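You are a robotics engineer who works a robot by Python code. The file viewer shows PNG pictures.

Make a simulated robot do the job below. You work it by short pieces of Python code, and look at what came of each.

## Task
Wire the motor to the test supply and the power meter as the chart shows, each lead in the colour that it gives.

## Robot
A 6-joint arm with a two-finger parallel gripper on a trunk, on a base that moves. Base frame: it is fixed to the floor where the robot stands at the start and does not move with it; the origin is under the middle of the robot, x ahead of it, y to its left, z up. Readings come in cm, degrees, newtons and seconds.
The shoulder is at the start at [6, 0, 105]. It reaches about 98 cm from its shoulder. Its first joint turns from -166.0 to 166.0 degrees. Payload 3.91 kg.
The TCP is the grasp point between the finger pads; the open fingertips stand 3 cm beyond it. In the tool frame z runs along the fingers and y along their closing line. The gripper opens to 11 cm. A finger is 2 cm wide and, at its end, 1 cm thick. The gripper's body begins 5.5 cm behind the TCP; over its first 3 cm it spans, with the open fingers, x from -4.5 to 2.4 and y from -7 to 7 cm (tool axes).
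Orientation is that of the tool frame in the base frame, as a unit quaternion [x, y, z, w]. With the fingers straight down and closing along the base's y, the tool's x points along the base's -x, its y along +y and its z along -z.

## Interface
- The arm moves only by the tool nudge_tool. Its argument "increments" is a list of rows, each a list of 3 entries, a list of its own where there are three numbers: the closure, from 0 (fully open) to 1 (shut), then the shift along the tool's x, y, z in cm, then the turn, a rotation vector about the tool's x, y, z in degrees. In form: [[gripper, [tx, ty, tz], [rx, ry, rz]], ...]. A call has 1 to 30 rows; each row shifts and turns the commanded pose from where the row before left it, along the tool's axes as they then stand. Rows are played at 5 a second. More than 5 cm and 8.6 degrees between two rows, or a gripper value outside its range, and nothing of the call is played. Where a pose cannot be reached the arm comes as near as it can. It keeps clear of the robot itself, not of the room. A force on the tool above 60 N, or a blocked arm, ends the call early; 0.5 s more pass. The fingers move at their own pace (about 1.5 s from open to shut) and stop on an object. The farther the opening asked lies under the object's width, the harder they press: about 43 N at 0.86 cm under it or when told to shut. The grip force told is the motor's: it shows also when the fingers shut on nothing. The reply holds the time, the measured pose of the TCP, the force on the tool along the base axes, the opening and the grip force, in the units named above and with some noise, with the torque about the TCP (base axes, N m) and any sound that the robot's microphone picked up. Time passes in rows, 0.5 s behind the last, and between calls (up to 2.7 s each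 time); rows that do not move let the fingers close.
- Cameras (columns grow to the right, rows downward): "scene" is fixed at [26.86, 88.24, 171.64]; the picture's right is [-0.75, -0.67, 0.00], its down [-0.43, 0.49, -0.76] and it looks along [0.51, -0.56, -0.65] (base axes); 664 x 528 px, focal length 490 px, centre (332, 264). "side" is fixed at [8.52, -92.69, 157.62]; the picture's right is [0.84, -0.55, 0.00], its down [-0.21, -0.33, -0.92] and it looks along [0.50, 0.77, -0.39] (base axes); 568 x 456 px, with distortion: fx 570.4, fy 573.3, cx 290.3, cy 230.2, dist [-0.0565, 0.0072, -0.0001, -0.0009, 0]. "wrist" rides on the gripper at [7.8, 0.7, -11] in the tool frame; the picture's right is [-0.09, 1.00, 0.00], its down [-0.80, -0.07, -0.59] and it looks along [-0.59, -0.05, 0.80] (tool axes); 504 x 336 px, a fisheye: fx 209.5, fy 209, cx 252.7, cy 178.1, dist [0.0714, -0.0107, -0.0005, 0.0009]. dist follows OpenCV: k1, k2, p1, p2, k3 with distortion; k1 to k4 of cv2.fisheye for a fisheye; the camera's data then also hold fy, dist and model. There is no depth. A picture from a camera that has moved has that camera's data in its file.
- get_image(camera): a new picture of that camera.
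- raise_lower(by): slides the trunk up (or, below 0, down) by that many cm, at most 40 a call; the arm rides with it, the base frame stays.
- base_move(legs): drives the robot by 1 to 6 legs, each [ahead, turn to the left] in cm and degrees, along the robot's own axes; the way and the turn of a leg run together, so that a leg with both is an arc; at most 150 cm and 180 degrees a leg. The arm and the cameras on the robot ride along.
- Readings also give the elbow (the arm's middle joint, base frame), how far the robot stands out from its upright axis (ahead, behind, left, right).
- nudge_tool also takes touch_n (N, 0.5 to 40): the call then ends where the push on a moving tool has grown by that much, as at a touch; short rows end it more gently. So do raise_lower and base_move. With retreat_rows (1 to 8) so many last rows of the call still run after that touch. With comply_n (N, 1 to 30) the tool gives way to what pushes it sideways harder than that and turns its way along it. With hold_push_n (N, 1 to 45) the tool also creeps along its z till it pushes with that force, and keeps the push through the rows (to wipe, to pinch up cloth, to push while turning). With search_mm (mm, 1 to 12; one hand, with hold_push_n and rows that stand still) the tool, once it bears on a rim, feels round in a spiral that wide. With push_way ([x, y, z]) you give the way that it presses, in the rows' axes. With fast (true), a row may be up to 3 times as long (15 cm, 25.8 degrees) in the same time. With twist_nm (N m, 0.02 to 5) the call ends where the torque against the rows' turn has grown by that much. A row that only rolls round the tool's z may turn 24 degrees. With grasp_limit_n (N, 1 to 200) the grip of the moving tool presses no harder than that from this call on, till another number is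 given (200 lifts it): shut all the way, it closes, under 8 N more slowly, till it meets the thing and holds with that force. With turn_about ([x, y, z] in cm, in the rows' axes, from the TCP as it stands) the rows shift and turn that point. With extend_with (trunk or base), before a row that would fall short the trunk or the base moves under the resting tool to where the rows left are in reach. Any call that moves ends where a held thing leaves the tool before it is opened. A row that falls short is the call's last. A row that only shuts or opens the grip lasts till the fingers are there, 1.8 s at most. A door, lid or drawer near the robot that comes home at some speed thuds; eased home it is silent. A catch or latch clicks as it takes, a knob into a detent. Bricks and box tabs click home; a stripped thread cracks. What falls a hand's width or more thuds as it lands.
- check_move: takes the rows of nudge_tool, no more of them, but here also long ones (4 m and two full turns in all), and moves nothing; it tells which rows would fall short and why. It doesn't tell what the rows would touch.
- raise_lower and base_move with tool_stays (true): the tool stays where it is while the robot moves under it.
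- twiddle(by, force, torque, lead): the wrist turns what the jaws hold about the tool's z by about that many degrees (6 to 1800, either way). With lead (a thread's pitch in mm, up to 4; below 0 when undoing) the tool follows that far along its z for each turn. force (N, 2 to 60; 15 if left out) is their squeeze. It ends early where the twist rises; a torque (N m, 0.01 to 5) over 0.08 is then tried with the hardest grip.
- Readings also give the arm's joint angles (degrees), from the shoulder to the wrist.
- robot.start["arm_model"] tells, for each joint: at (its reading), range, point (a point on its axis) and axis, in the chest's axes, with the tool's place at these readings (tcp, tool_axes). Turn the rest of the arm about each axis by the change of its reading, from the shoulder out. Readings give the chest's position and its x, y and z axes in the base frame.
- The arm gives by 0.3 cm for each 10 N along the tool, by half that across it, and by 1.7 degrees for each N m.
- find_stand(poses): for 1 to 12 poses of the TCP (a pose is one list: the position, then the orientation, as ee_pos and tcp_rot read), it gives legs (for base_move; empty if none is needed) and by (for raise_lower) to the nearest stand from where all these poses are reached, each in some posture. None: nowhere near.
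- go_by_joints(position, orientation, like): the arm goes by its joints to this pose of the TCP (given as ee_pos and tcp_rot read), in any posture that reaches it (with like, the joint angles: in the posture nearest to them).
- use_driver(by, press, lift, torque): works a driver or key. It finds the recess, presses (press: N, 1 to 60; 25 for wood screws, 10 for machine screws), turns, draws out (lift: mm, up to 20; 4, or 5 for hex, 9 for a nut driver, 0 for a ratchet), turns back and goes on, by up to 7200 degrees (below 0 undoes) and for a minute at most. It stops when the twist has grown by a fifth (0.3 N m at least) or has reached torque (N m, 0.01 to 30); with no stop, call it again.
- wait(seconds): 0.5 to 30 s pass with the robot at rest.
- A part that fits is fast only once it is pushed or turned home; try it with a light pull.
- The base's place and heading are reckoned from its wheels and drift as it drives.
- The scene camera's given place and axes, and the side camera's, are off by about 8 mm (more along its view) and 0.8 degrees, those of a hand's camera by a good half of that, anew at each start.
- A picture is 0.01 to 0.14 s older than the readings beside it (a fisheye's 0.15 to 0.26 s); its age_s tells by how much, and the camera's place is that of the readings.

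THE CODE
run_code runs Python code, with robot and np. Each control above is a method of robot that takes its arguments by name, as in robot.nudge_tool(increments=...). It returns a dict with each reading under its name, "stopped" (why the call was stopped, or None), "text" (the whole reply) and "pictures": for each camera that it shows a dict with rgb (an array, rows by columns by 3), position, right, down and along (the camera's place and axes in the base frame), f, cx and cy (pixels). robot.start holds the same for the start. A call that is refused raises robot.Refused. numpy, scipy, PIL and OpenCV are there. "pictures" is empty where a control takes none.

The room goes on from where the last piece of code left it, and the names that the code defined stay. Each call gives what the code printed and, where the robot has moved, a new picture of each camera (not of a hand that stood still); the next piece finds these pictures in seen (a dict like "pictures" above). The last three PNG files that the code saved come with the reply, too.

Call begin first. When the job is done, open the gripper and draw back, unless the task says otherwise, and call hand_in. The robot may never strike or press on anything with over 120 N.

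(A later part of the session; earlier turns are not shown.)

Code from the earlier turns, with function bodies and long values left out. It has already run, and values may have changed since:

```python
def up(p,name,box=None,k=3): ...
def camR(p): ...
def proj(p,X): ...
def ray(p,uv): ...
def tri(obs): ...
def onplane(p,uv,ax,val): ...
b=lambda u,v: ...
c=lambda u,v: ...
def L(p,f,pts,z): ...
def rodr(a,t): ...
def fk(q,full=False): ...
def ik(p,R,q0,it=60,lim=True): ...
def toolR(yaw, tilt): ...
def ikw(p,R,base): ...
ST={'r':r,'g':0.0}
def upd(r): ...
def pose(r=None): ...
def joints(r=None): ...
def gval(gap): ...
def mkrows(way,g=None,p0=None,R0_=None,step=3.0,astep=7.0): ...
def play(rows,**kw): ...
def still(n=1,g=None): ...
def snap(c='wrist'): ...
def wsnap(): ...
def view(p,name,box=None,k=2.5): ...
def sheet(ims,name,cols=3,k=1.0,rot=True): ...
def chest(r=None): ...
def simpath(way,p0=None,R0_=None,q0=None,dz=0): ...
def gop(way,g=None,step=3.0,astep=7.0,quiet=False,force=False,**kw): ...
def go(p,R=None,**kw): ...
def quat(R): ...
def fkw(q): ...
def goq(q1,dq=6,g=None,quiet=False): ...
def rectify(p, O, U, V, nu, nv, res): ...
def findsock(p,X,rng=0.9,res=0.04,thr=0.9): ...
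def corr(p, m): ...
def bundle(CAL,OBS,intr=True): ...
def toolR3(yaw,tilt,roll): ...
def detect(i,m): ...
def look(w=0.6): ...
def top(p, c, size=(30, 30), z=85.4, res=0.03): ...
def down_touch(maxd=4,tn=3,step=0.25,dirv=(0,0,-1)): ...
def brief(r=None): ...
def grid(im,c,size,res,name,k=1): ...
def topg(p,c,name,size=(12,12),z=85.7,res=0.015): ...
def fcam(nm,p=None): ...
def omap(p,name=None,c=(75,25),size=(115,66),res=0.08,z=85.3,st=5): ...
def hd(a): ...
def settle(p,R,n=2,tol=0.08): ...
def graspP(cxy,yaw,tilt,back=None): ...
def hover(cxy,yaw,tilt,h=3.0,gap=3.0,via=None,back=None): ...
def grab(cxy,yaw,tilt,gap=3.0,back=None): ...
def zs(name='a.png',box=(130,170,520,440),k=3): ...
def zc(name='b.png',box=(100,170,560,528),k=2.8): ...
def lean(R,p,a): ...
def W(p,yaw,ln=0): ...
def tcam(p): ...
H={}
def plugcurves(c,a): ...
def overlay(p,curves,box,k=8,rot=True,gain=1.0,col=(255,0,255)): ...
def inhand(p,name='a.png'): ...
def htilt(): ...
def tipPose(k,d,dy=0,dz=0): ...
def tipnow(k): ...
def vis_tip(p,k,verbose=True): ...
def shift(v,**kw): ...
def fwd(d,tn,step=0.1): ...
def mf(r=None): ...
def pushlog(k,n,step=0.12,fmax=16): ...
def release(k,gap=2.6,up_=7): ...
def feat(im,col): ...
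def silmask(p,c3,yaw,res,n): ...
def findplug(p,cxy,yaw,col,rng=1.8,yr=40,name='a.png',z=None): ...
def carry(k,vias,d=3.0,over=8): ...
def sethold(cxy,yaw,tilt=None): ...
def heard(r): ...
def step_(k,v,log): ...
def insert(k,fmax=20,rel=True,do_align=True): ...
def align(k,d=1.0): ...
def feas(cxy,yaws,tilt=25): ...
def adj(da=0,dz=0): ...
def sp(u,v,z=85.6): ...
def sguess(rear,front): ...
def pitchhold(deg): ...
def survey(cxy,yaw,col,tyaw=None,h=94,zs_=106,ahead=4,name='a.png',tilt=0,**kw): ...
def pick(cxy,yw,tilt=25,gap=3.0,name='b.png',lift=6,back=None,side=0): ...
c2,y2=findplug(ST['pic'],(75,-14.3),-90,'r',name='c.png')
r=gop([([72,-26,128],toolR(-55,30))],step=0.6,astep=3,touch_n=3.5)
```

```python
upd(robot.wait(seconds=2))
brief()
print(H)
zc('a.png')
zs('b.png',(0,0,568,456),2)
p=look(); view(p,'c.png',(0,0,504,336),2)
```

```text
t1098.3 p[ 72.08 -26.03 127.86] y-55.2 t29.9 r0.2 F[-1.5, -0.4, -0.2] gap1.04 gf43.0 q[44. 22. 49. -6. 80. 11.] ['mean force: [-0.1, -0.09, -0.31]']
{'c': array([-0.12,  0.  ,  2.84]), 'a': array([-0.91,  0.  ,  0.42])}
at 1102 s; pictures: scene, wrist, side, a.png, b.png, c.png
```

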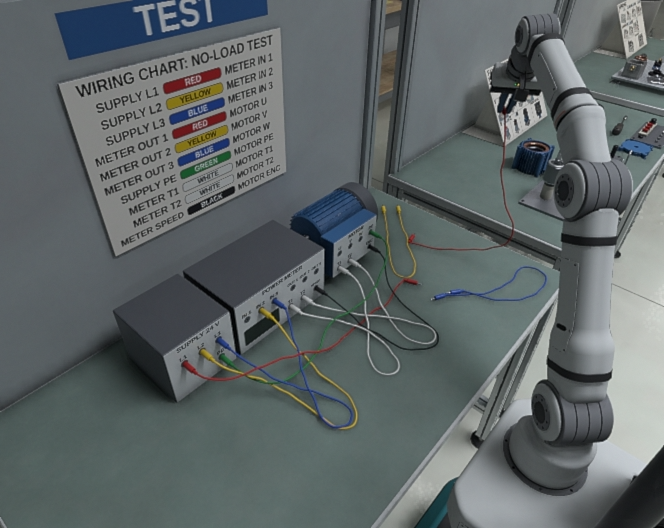

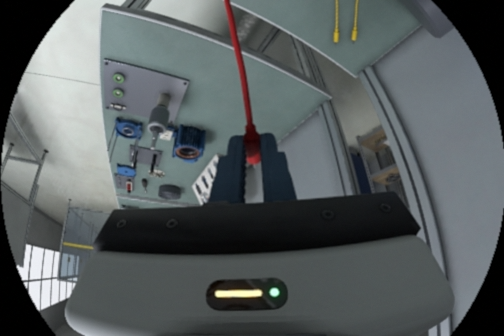

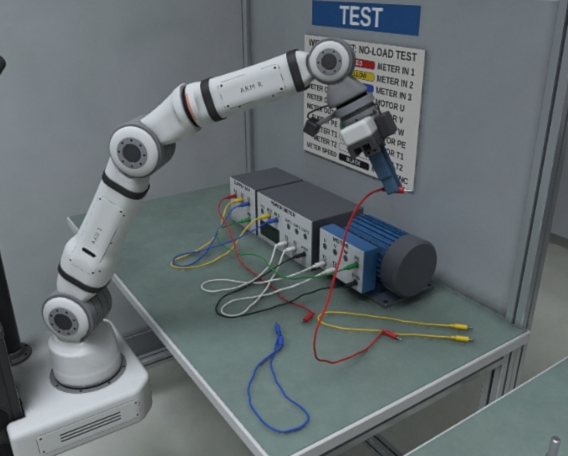

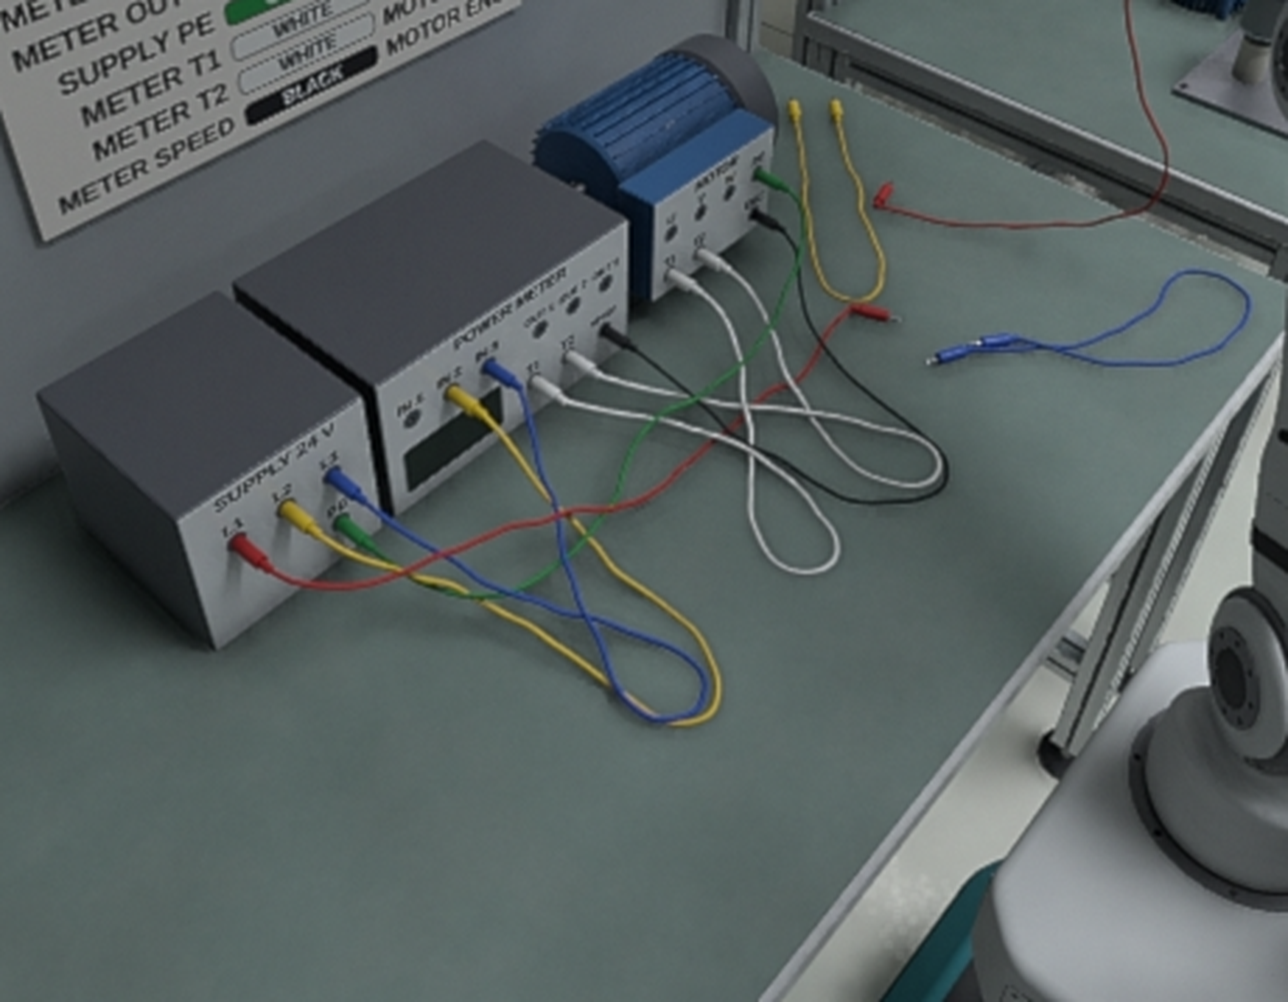

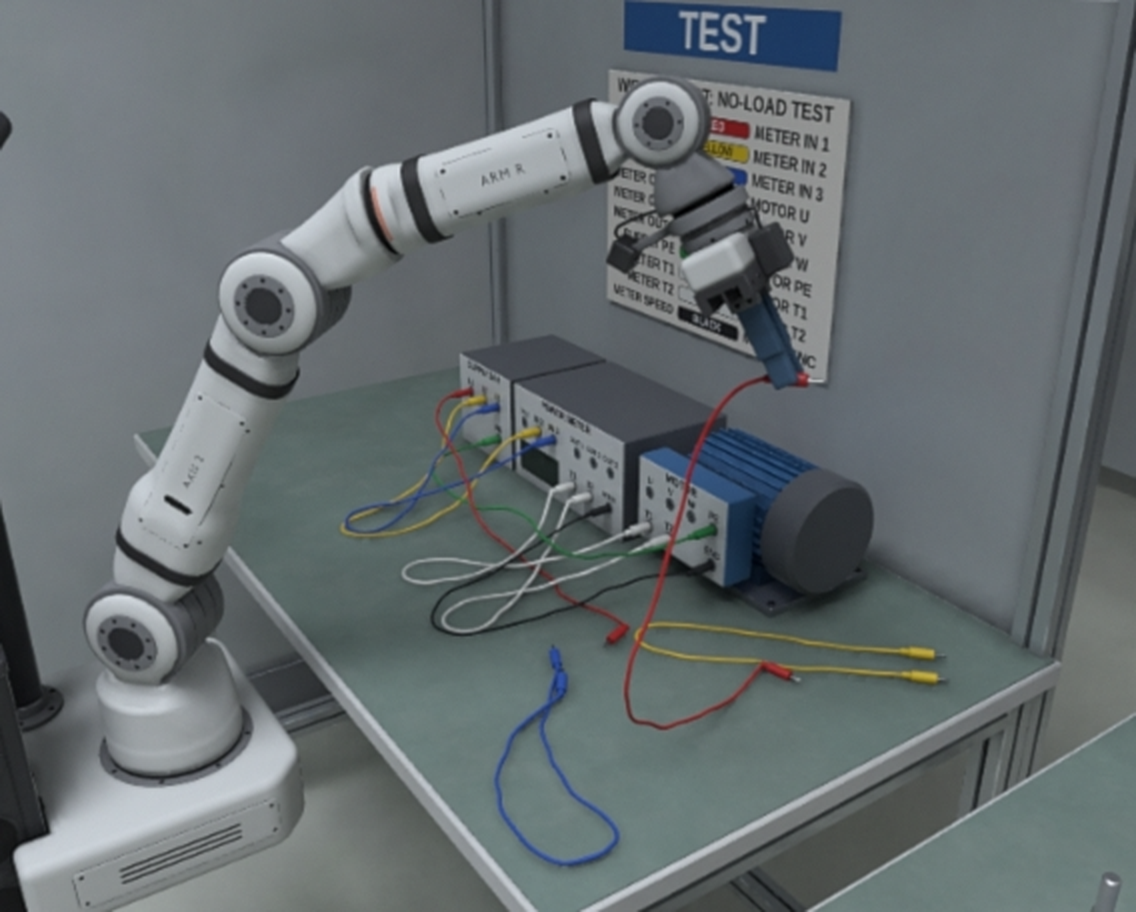

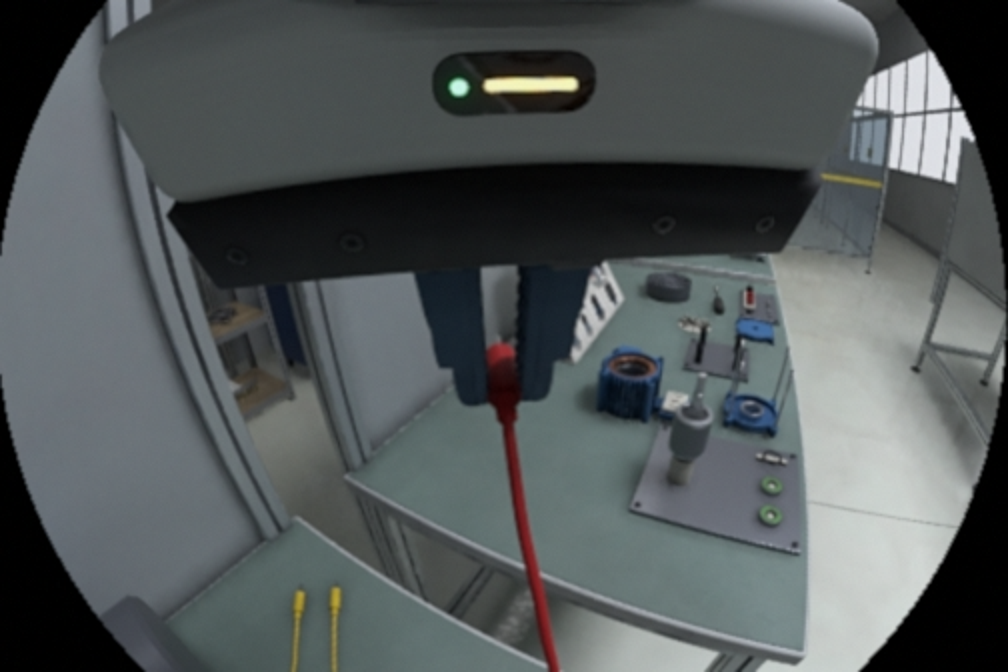

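```python
omap(fcam('side'),'a.png')
omap(fcam('scene'),'b.png')
```

```text
at 1102 s; pictures: a.png, b.png
```

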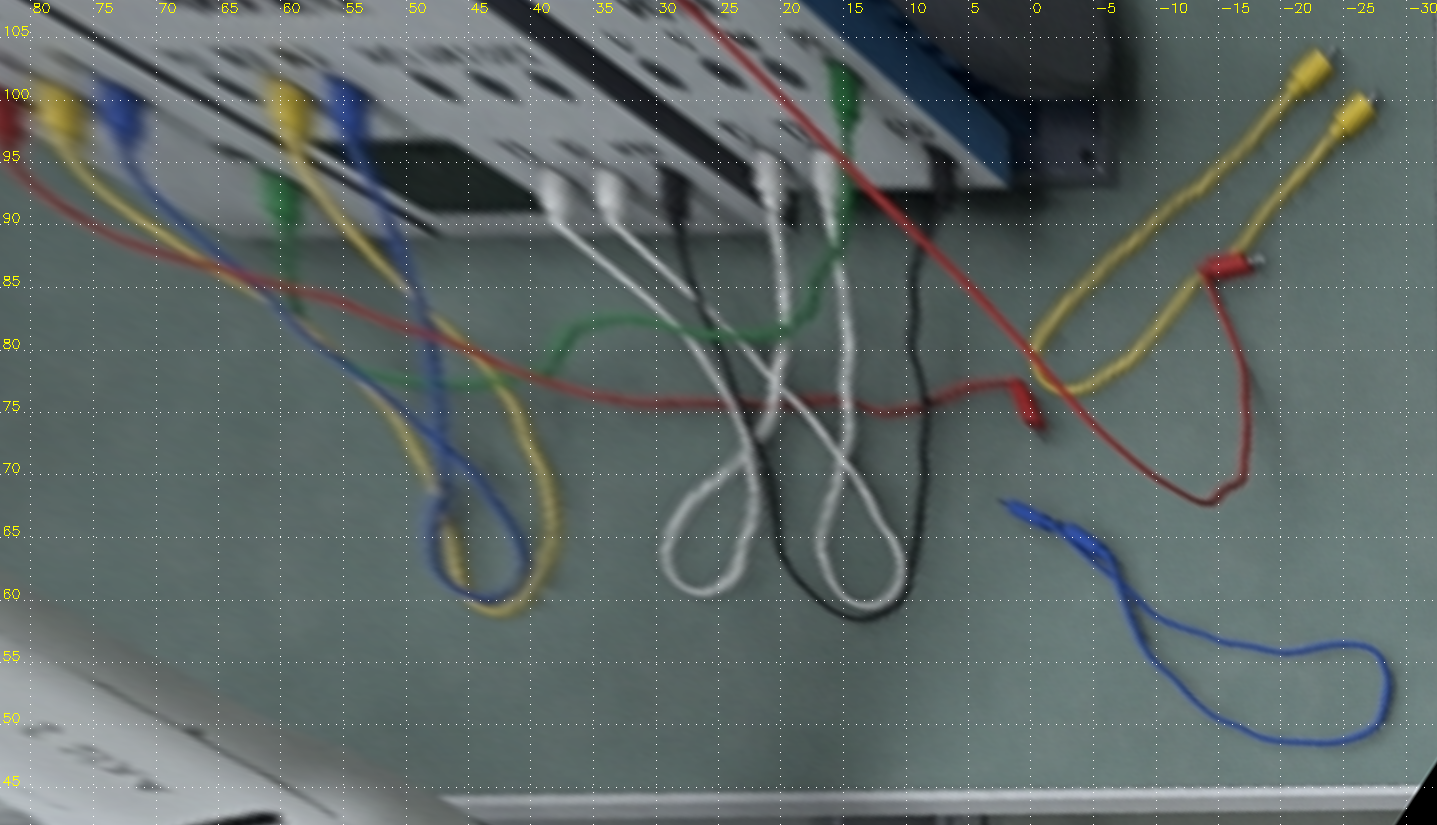

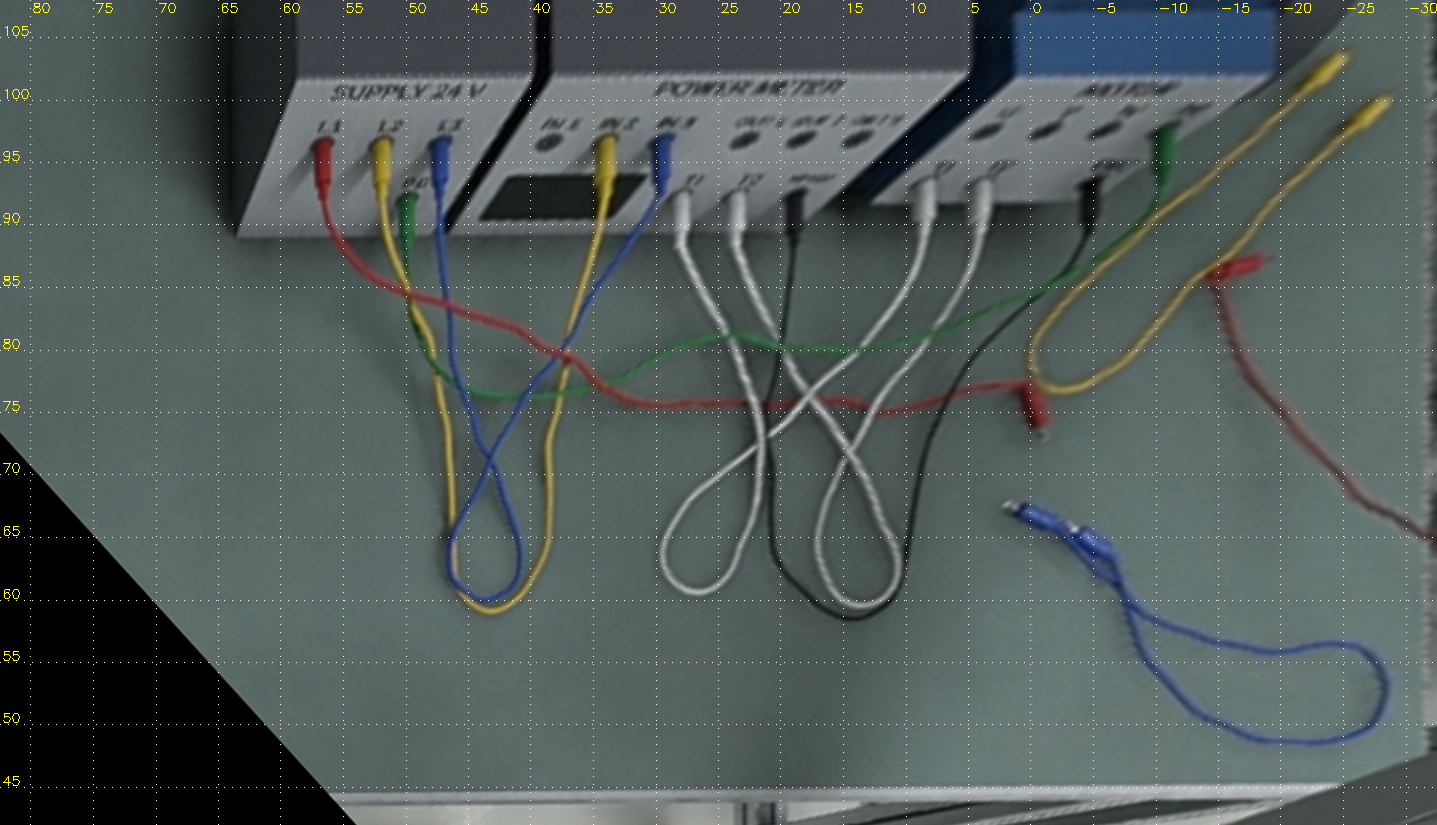

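```python
adj(0.1)
p,R=tipPose('U',2.0); print(p)
vias=[([72,-10,122],toolR(-25,27)),([74,8,112],toolR(0,25))]
print(simpath(vias+[(p+[-2,0,7],R),(p,R)]))
carry('U',vias,d=2.0,over=7)
pa=look(0.5); print(vis_tip(pa,'U')); view(pa,'b.png',(130,60,380,260),4); zc('a.png')
```

```text
[83.46 13.15 97.56]
{'ok': True, 'err': np.float64(0.0), 'margin': np.float64(38.0), 'q6min': np.float64(33.0), 'qend': array([  7.,  14., 108.,   5.,  33., -11.])}
t1111.0 p[83.56 12.96 97.47] y0.5 t25.0 r0.0 F[0.1, -0.4, 0.2] gap1.04 gf43.1 q[  7.  14. 108.   6.  33. -11.] ['mean force: [0.26, -0.04, 0.02]']
seen [('OUT1', [-0.14, -0.02]), ('OUT2', [-0.12, -0.03]), ('OUT3', [-0.09, -0.04]), ('W', [0.01, -0.06])] tip off [-1.91 -0.04 -0.2 ]
[-1.91 -0.04 -0.2 ]
at 1112 s; pictures: scene, wrist, side, b.png, a.png
```

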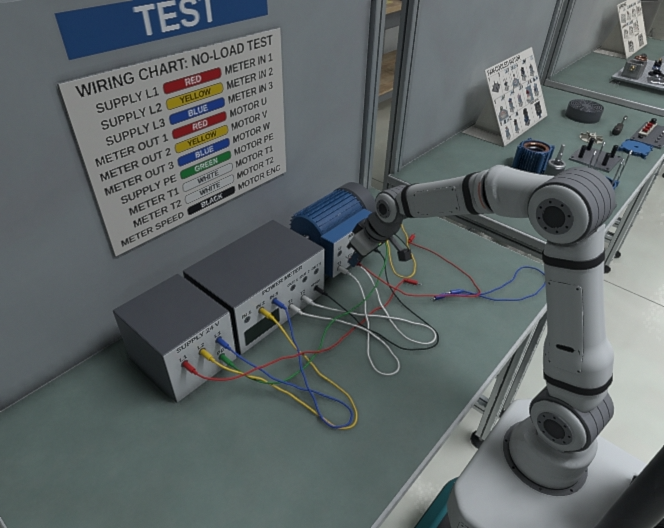

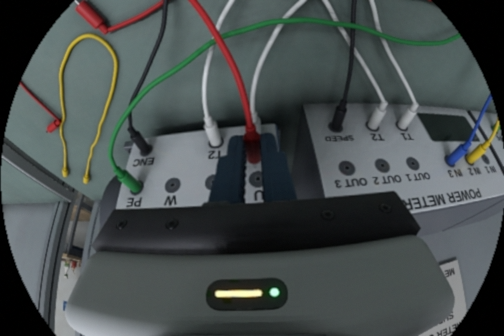

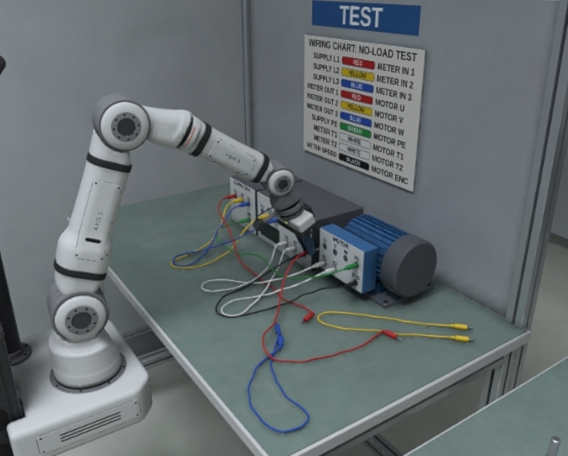

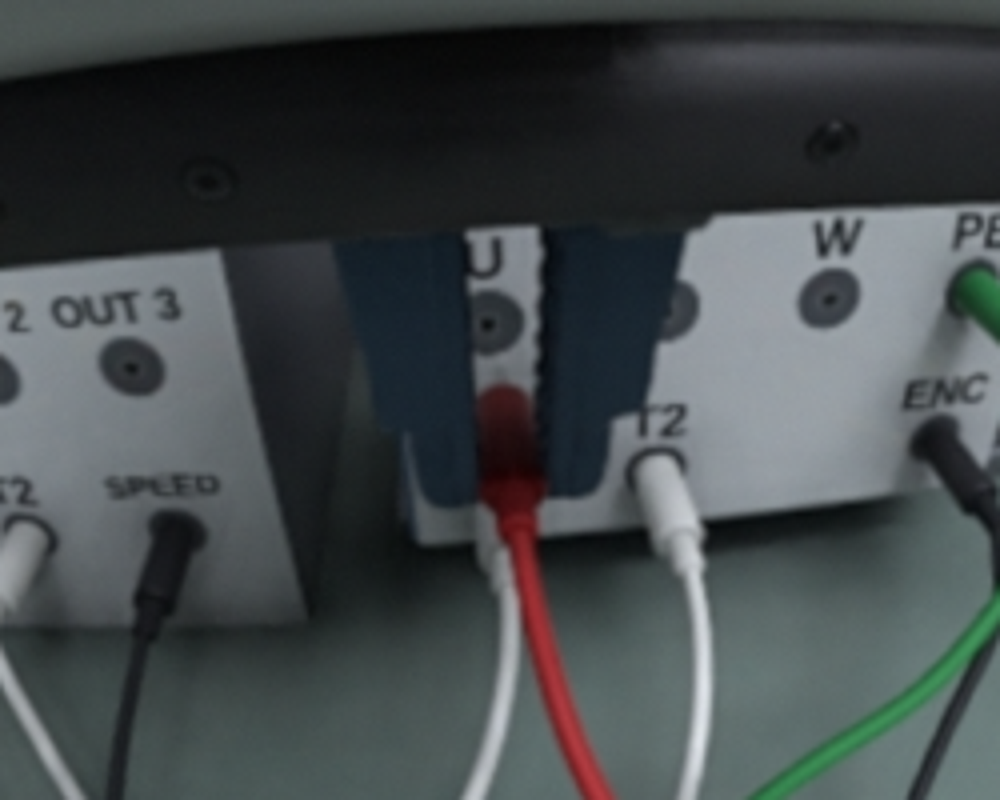

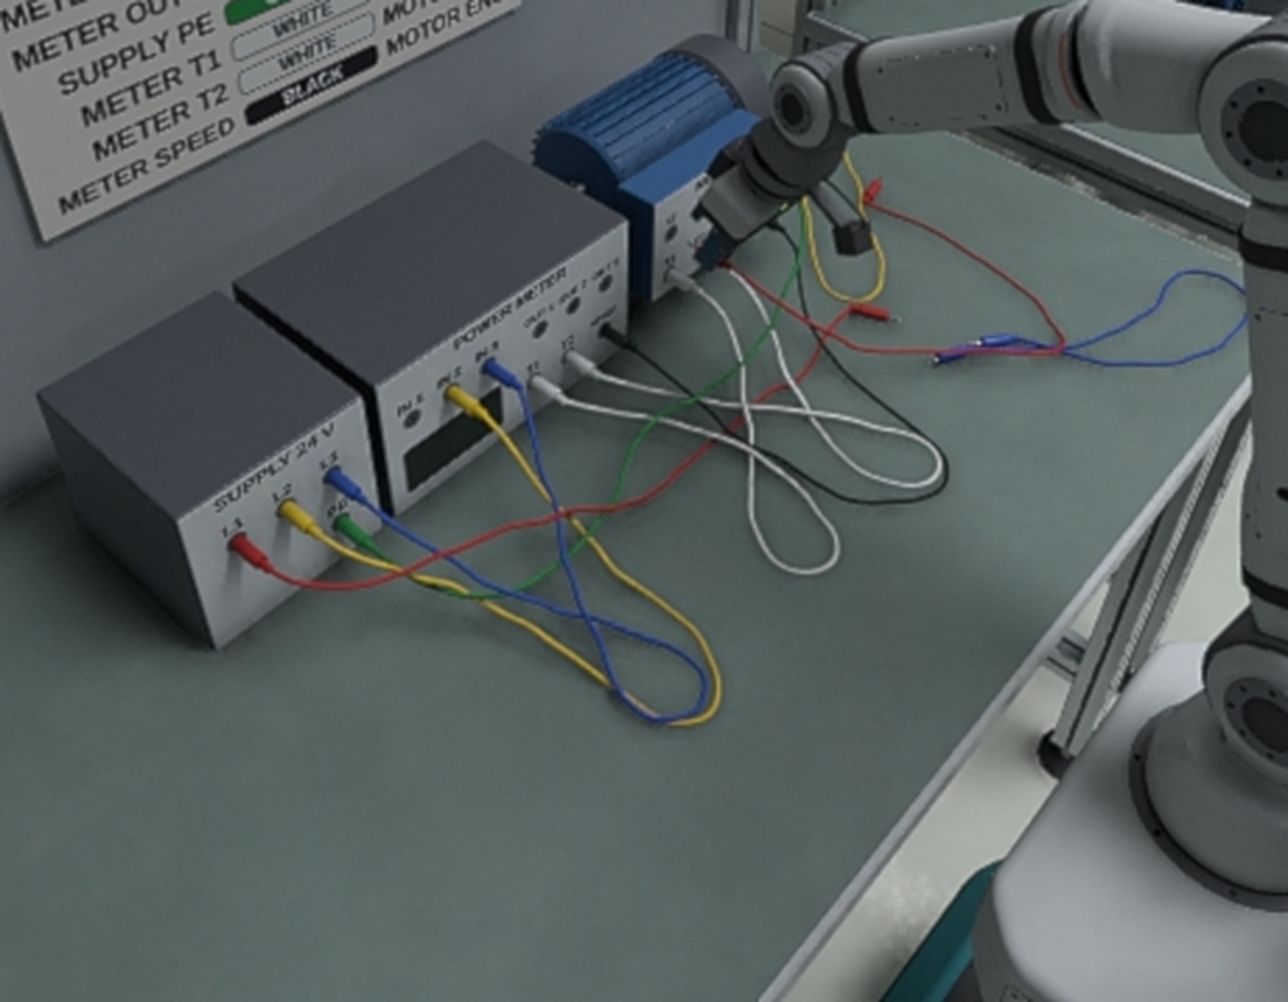

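```python
ok=insert('U'); print(ok); brief(); zc('a.png'); view(look(),'b.png',(0,0,504,336),2)
```

```text
seen [('OUT1', [-0.05, 0.03]), ('OUT2', [-0.04, 0.02]), ('OUT3', [-0.04, 0.02]), ('W', [-0.01, 0.03])] tip off [-0.85  0.24 -0.08]
seen [('OUT1', [0.07, 0.02]), ('OUT2', [0.06, 0.01]), ('OUT3', [0.04, 0.0]), ('W', [-0.0, -0.02])] tip off [-0.91  0.06  0.02]
first [0.22 0.08 0.11] [-2.2  0.4 -2.4] [] stopped=False | 0.50:-3,1,-2 | 0.56:-4,1,-3 | 0.59:-4,0,-2 | 0.75:-6,1,-0 | 0.80:-9,1,-0 | 0.98:-8,2,-0 | 1.26:-8,2,-1heard: snap | 1.30:-11,1,-1 | 1.30:-16,1,-1
pull 1.30:-11,2,-1 | 1.29:-7,2,-1 | 1.30:-3,2,-2 | 1.30:-1,0,-2 | 1.30:1,1,-0 | 1.30:2,2,1 | 1.30:2,2,1
SEATED U 1.3
t1135.2 p[ 83.79  13.26 107.61] y0.5 t25.4 r-0.3 F[0.8, -0.1, 0.9] gap2.62 gf0.1 q[ 7. 10. 97.  4. 48. -9.] 
True
t1135.2 p[ 83.79  13.26 107.61] y0.5 t25.4 r-0.3 F[0.8, -0.1, 0.9] gap2.62 gf0.1 q[ 7. 10. 97.  4. 48. -9.]
at 1136 s; pictures: scene, wrist, side, a.png, b.png
```

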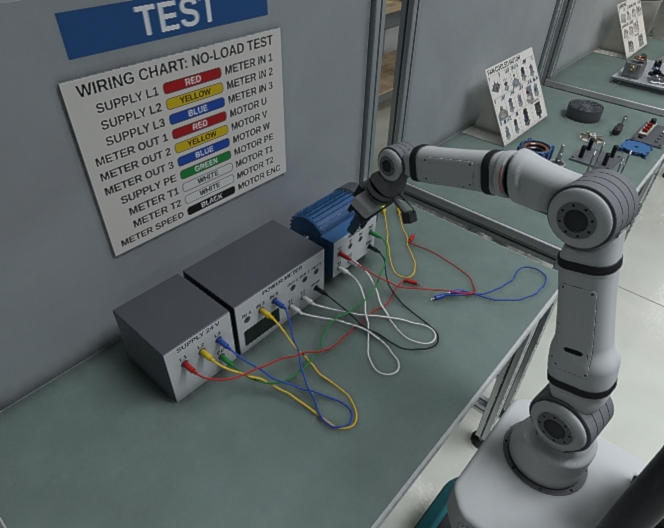

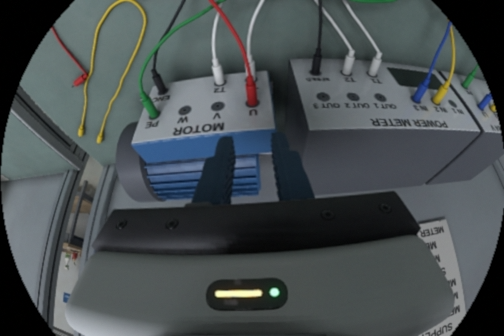

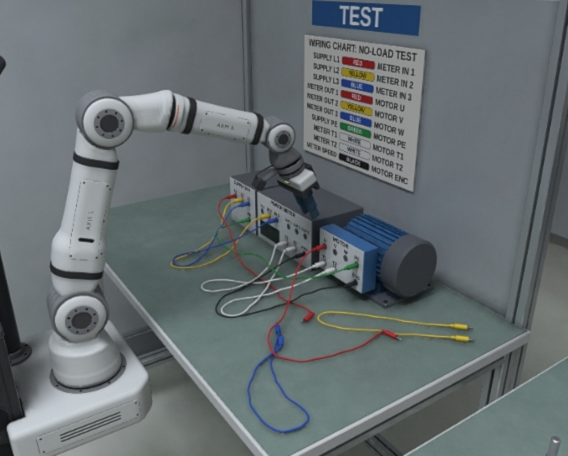

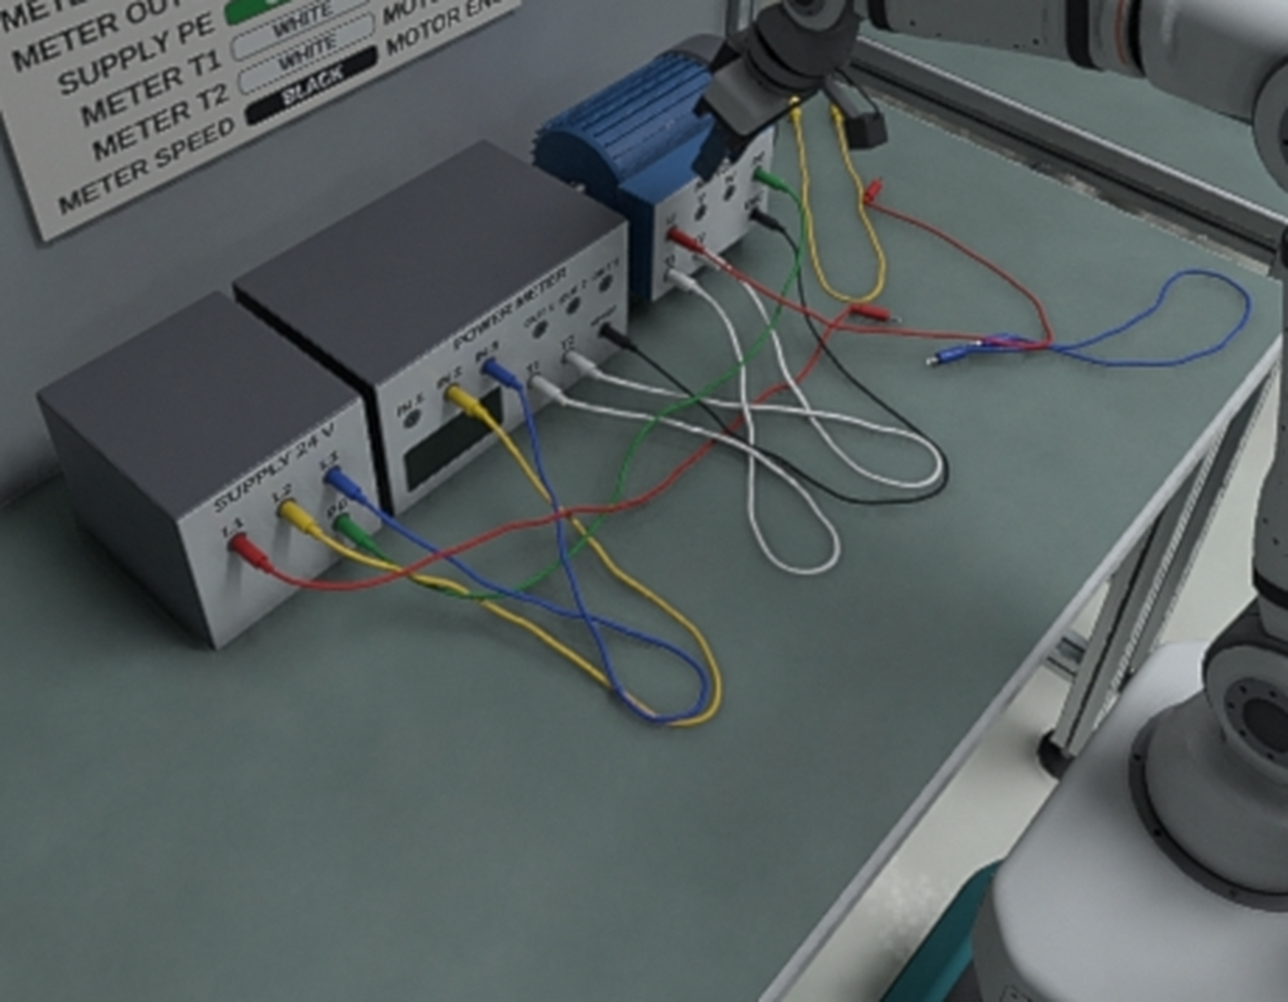

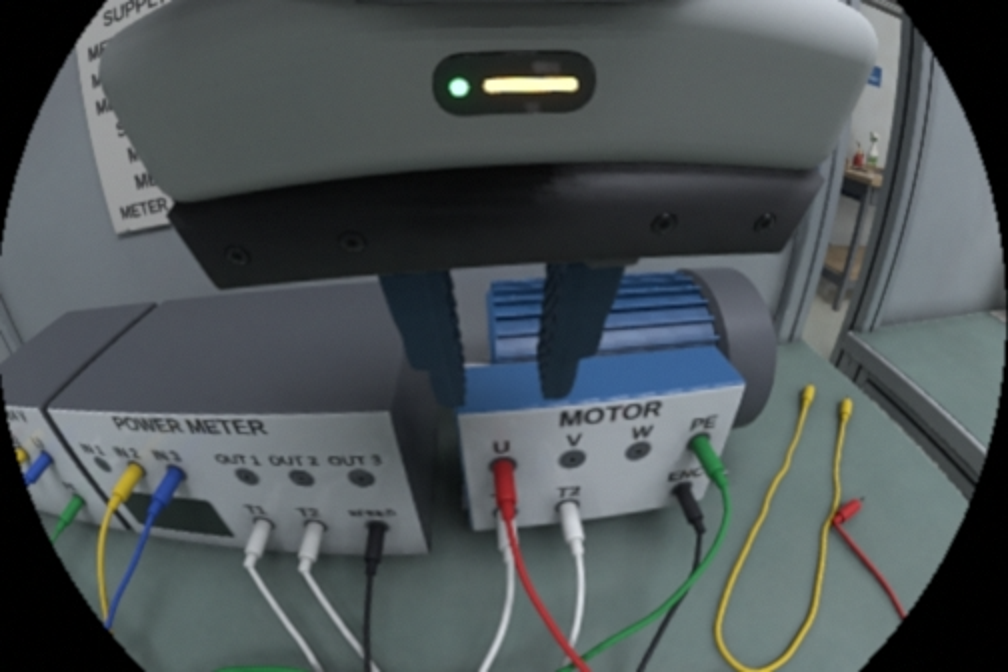

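```python
for yw in (-90,90):
    print(yw,simpath([([76,22,110],toolR(yw/2,10)),([74,28,104],toolR(yw,0)),([75.5,31,88],toolR(yw,0)),([72,45,100],toolR(yw,0)),([68,78,98],toolR(yw,0))]))
gop([([76,22,110],toolR(-45,10)),([74,26,100],toolR(-90,0))],g=gval(6))
ST['pic']=look(0.8); omap(ST['pic'],'a.png',(74,27),(44,26),0.035); view(ST['pic'],'b.png',(0,0,504,336),2.5)
```

```text
-90 {'ok': True, 'err': np.float64(0.0), 'margin': np.float64(25.6), 'q6min': np.float64(48.5), 'qend': array([-56.,  54.,  37.,  -0.,  89., 146.])}
90 {'ok': True, 'err': np.float64(0.0), 'margin': np.float64(25.6), 'q6min': np.float64(48.5), 'qend': array([-56.,  54.,  37.,  -0.,  89., -34.])}
t1139.2 p[ 73.92  26.1  100.14] y-89.8 t0.1 r-0.1 F[0.1, 0.4, 0.5] gap6.04 gf0.1 q[ -9.  11. 105.  -0.  65.  99.]
at 1140 s; pictures: scene, wrist, side, a.png, b.png
```

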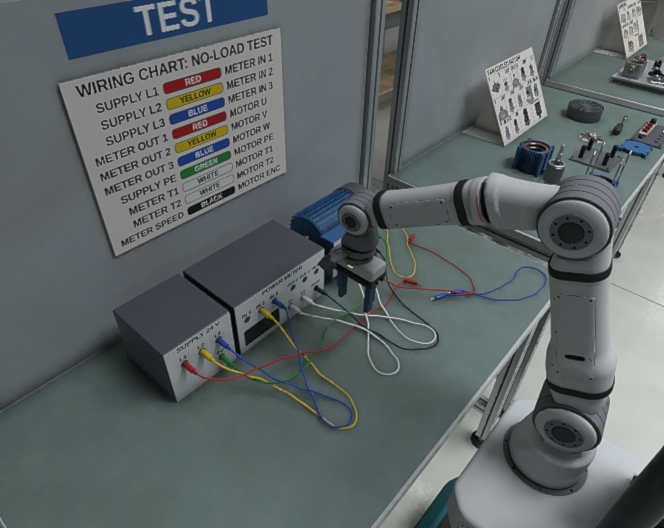

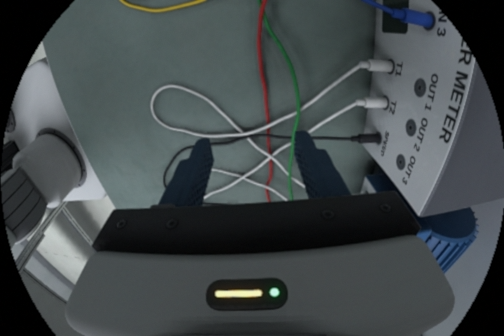

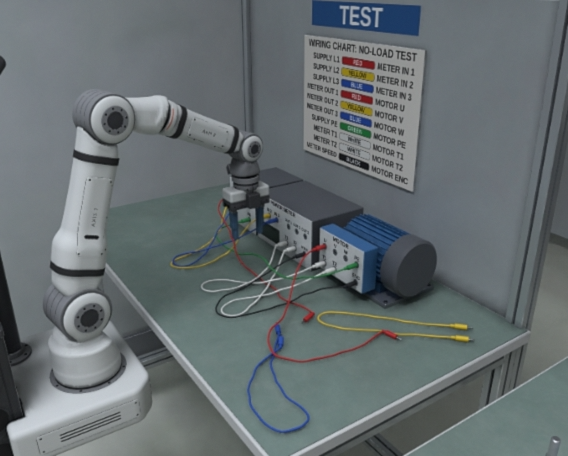

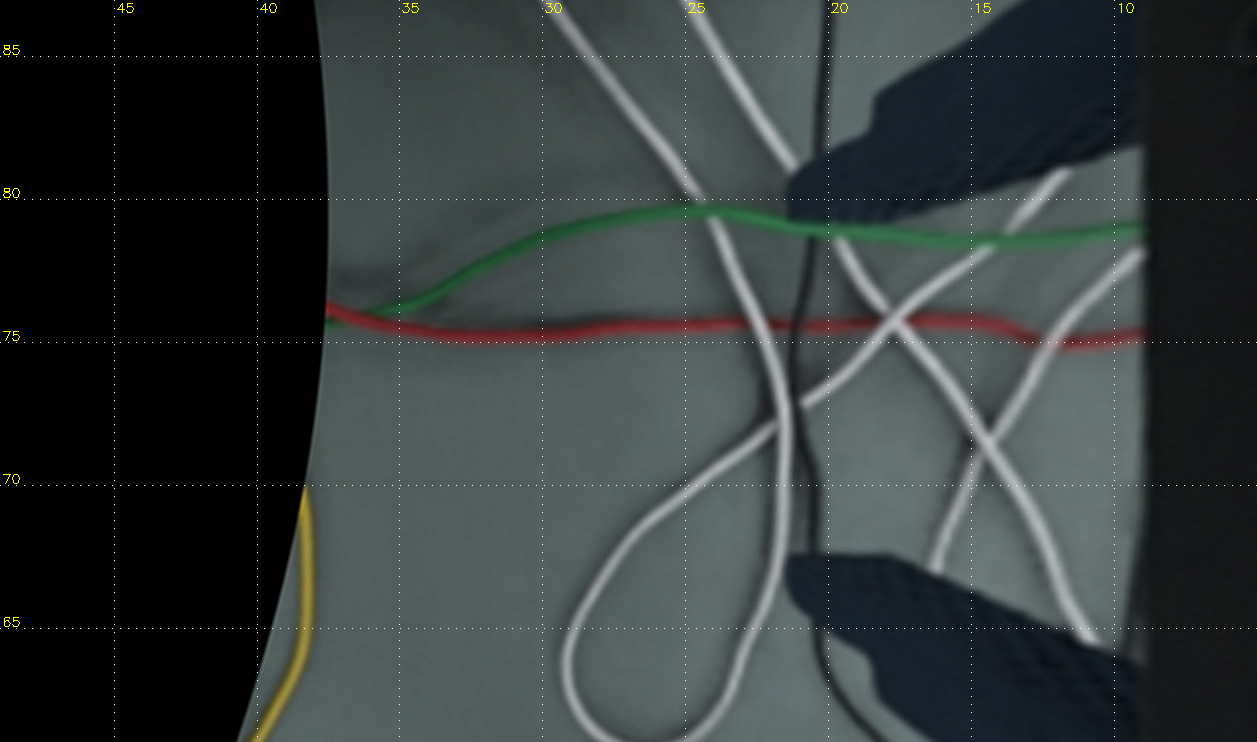

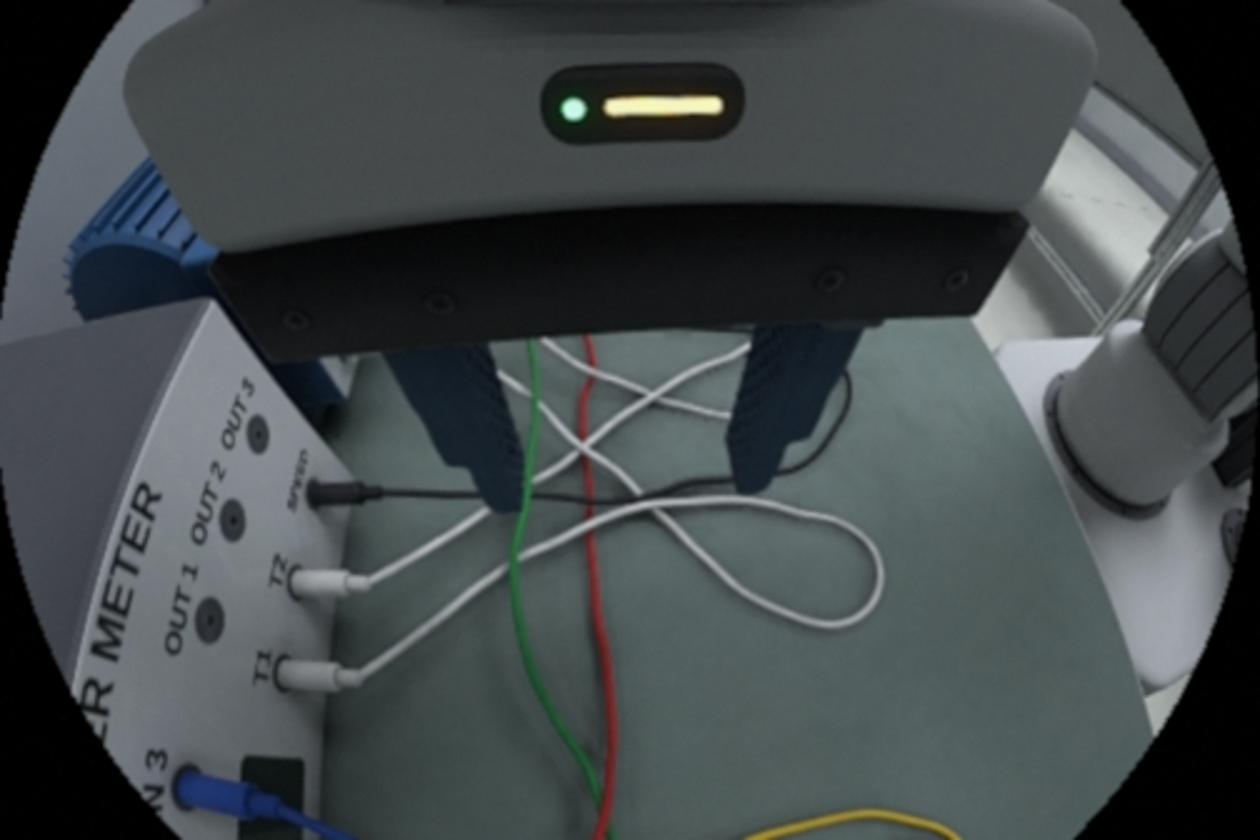

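```python
hover((75.2,28.6),-90,0,4,2.2)
view(look(),'c.png',(100,0,404,230),3)
grab((75.2,28.6),-90,0,2.2)
p,R=pose()
r=gop([(p+[-1,0.5,1.2],None),(p+[-4.5,6,2.5],None),(p+[-7,11,3.0],None)],step=0.5,touch_n=3.5)
zc('a.png'); omap(fcam('side'),'b.png',(72,30),(80,44),0.06)
```

```text
t1143.6 p[75.19 28.59 92.02] y-89.8 t0.1 r-0.1 F[-0.1, 0.0, -0.5] gap2.24 gf0.1 q[-12.  18. 108.  -0.  54. 102.] 
t1148.7 p[75.11 28.54 87.95] y-89.8 t0.2 r-0.2 F[0.4, -1.1, 1.9] gap2.24 gf0.1 q[-12.  21. 111.  -0.  48. 102.] ["stopped in row 7: the force on the tool changed by as much as was asked; the commanded pose now lies on the row's line, as far along as the tool got"]
above table -0.05
t1149.9 p[75.13 28.55 87.94] y-89.8 t0.2 r-0.0 F[0.4, -1.0, 0.1] gap0.2 gf42.9 q[-12.  21. 111.  -0.  48. 102.] ['mean force: [0.2, 0.04, 0.92]']
t1156.3 p[68.1  39.6  91.01] y-89.8 t0.2 r-0.2 F[-0.5, 0.3, 0.2] gap0.2 gf43.2 q[-27.  15. 114.  -0.  50. 118.]
at 1156 s; pictures: scene, wrist, side, c.png, a.png, b.png
```

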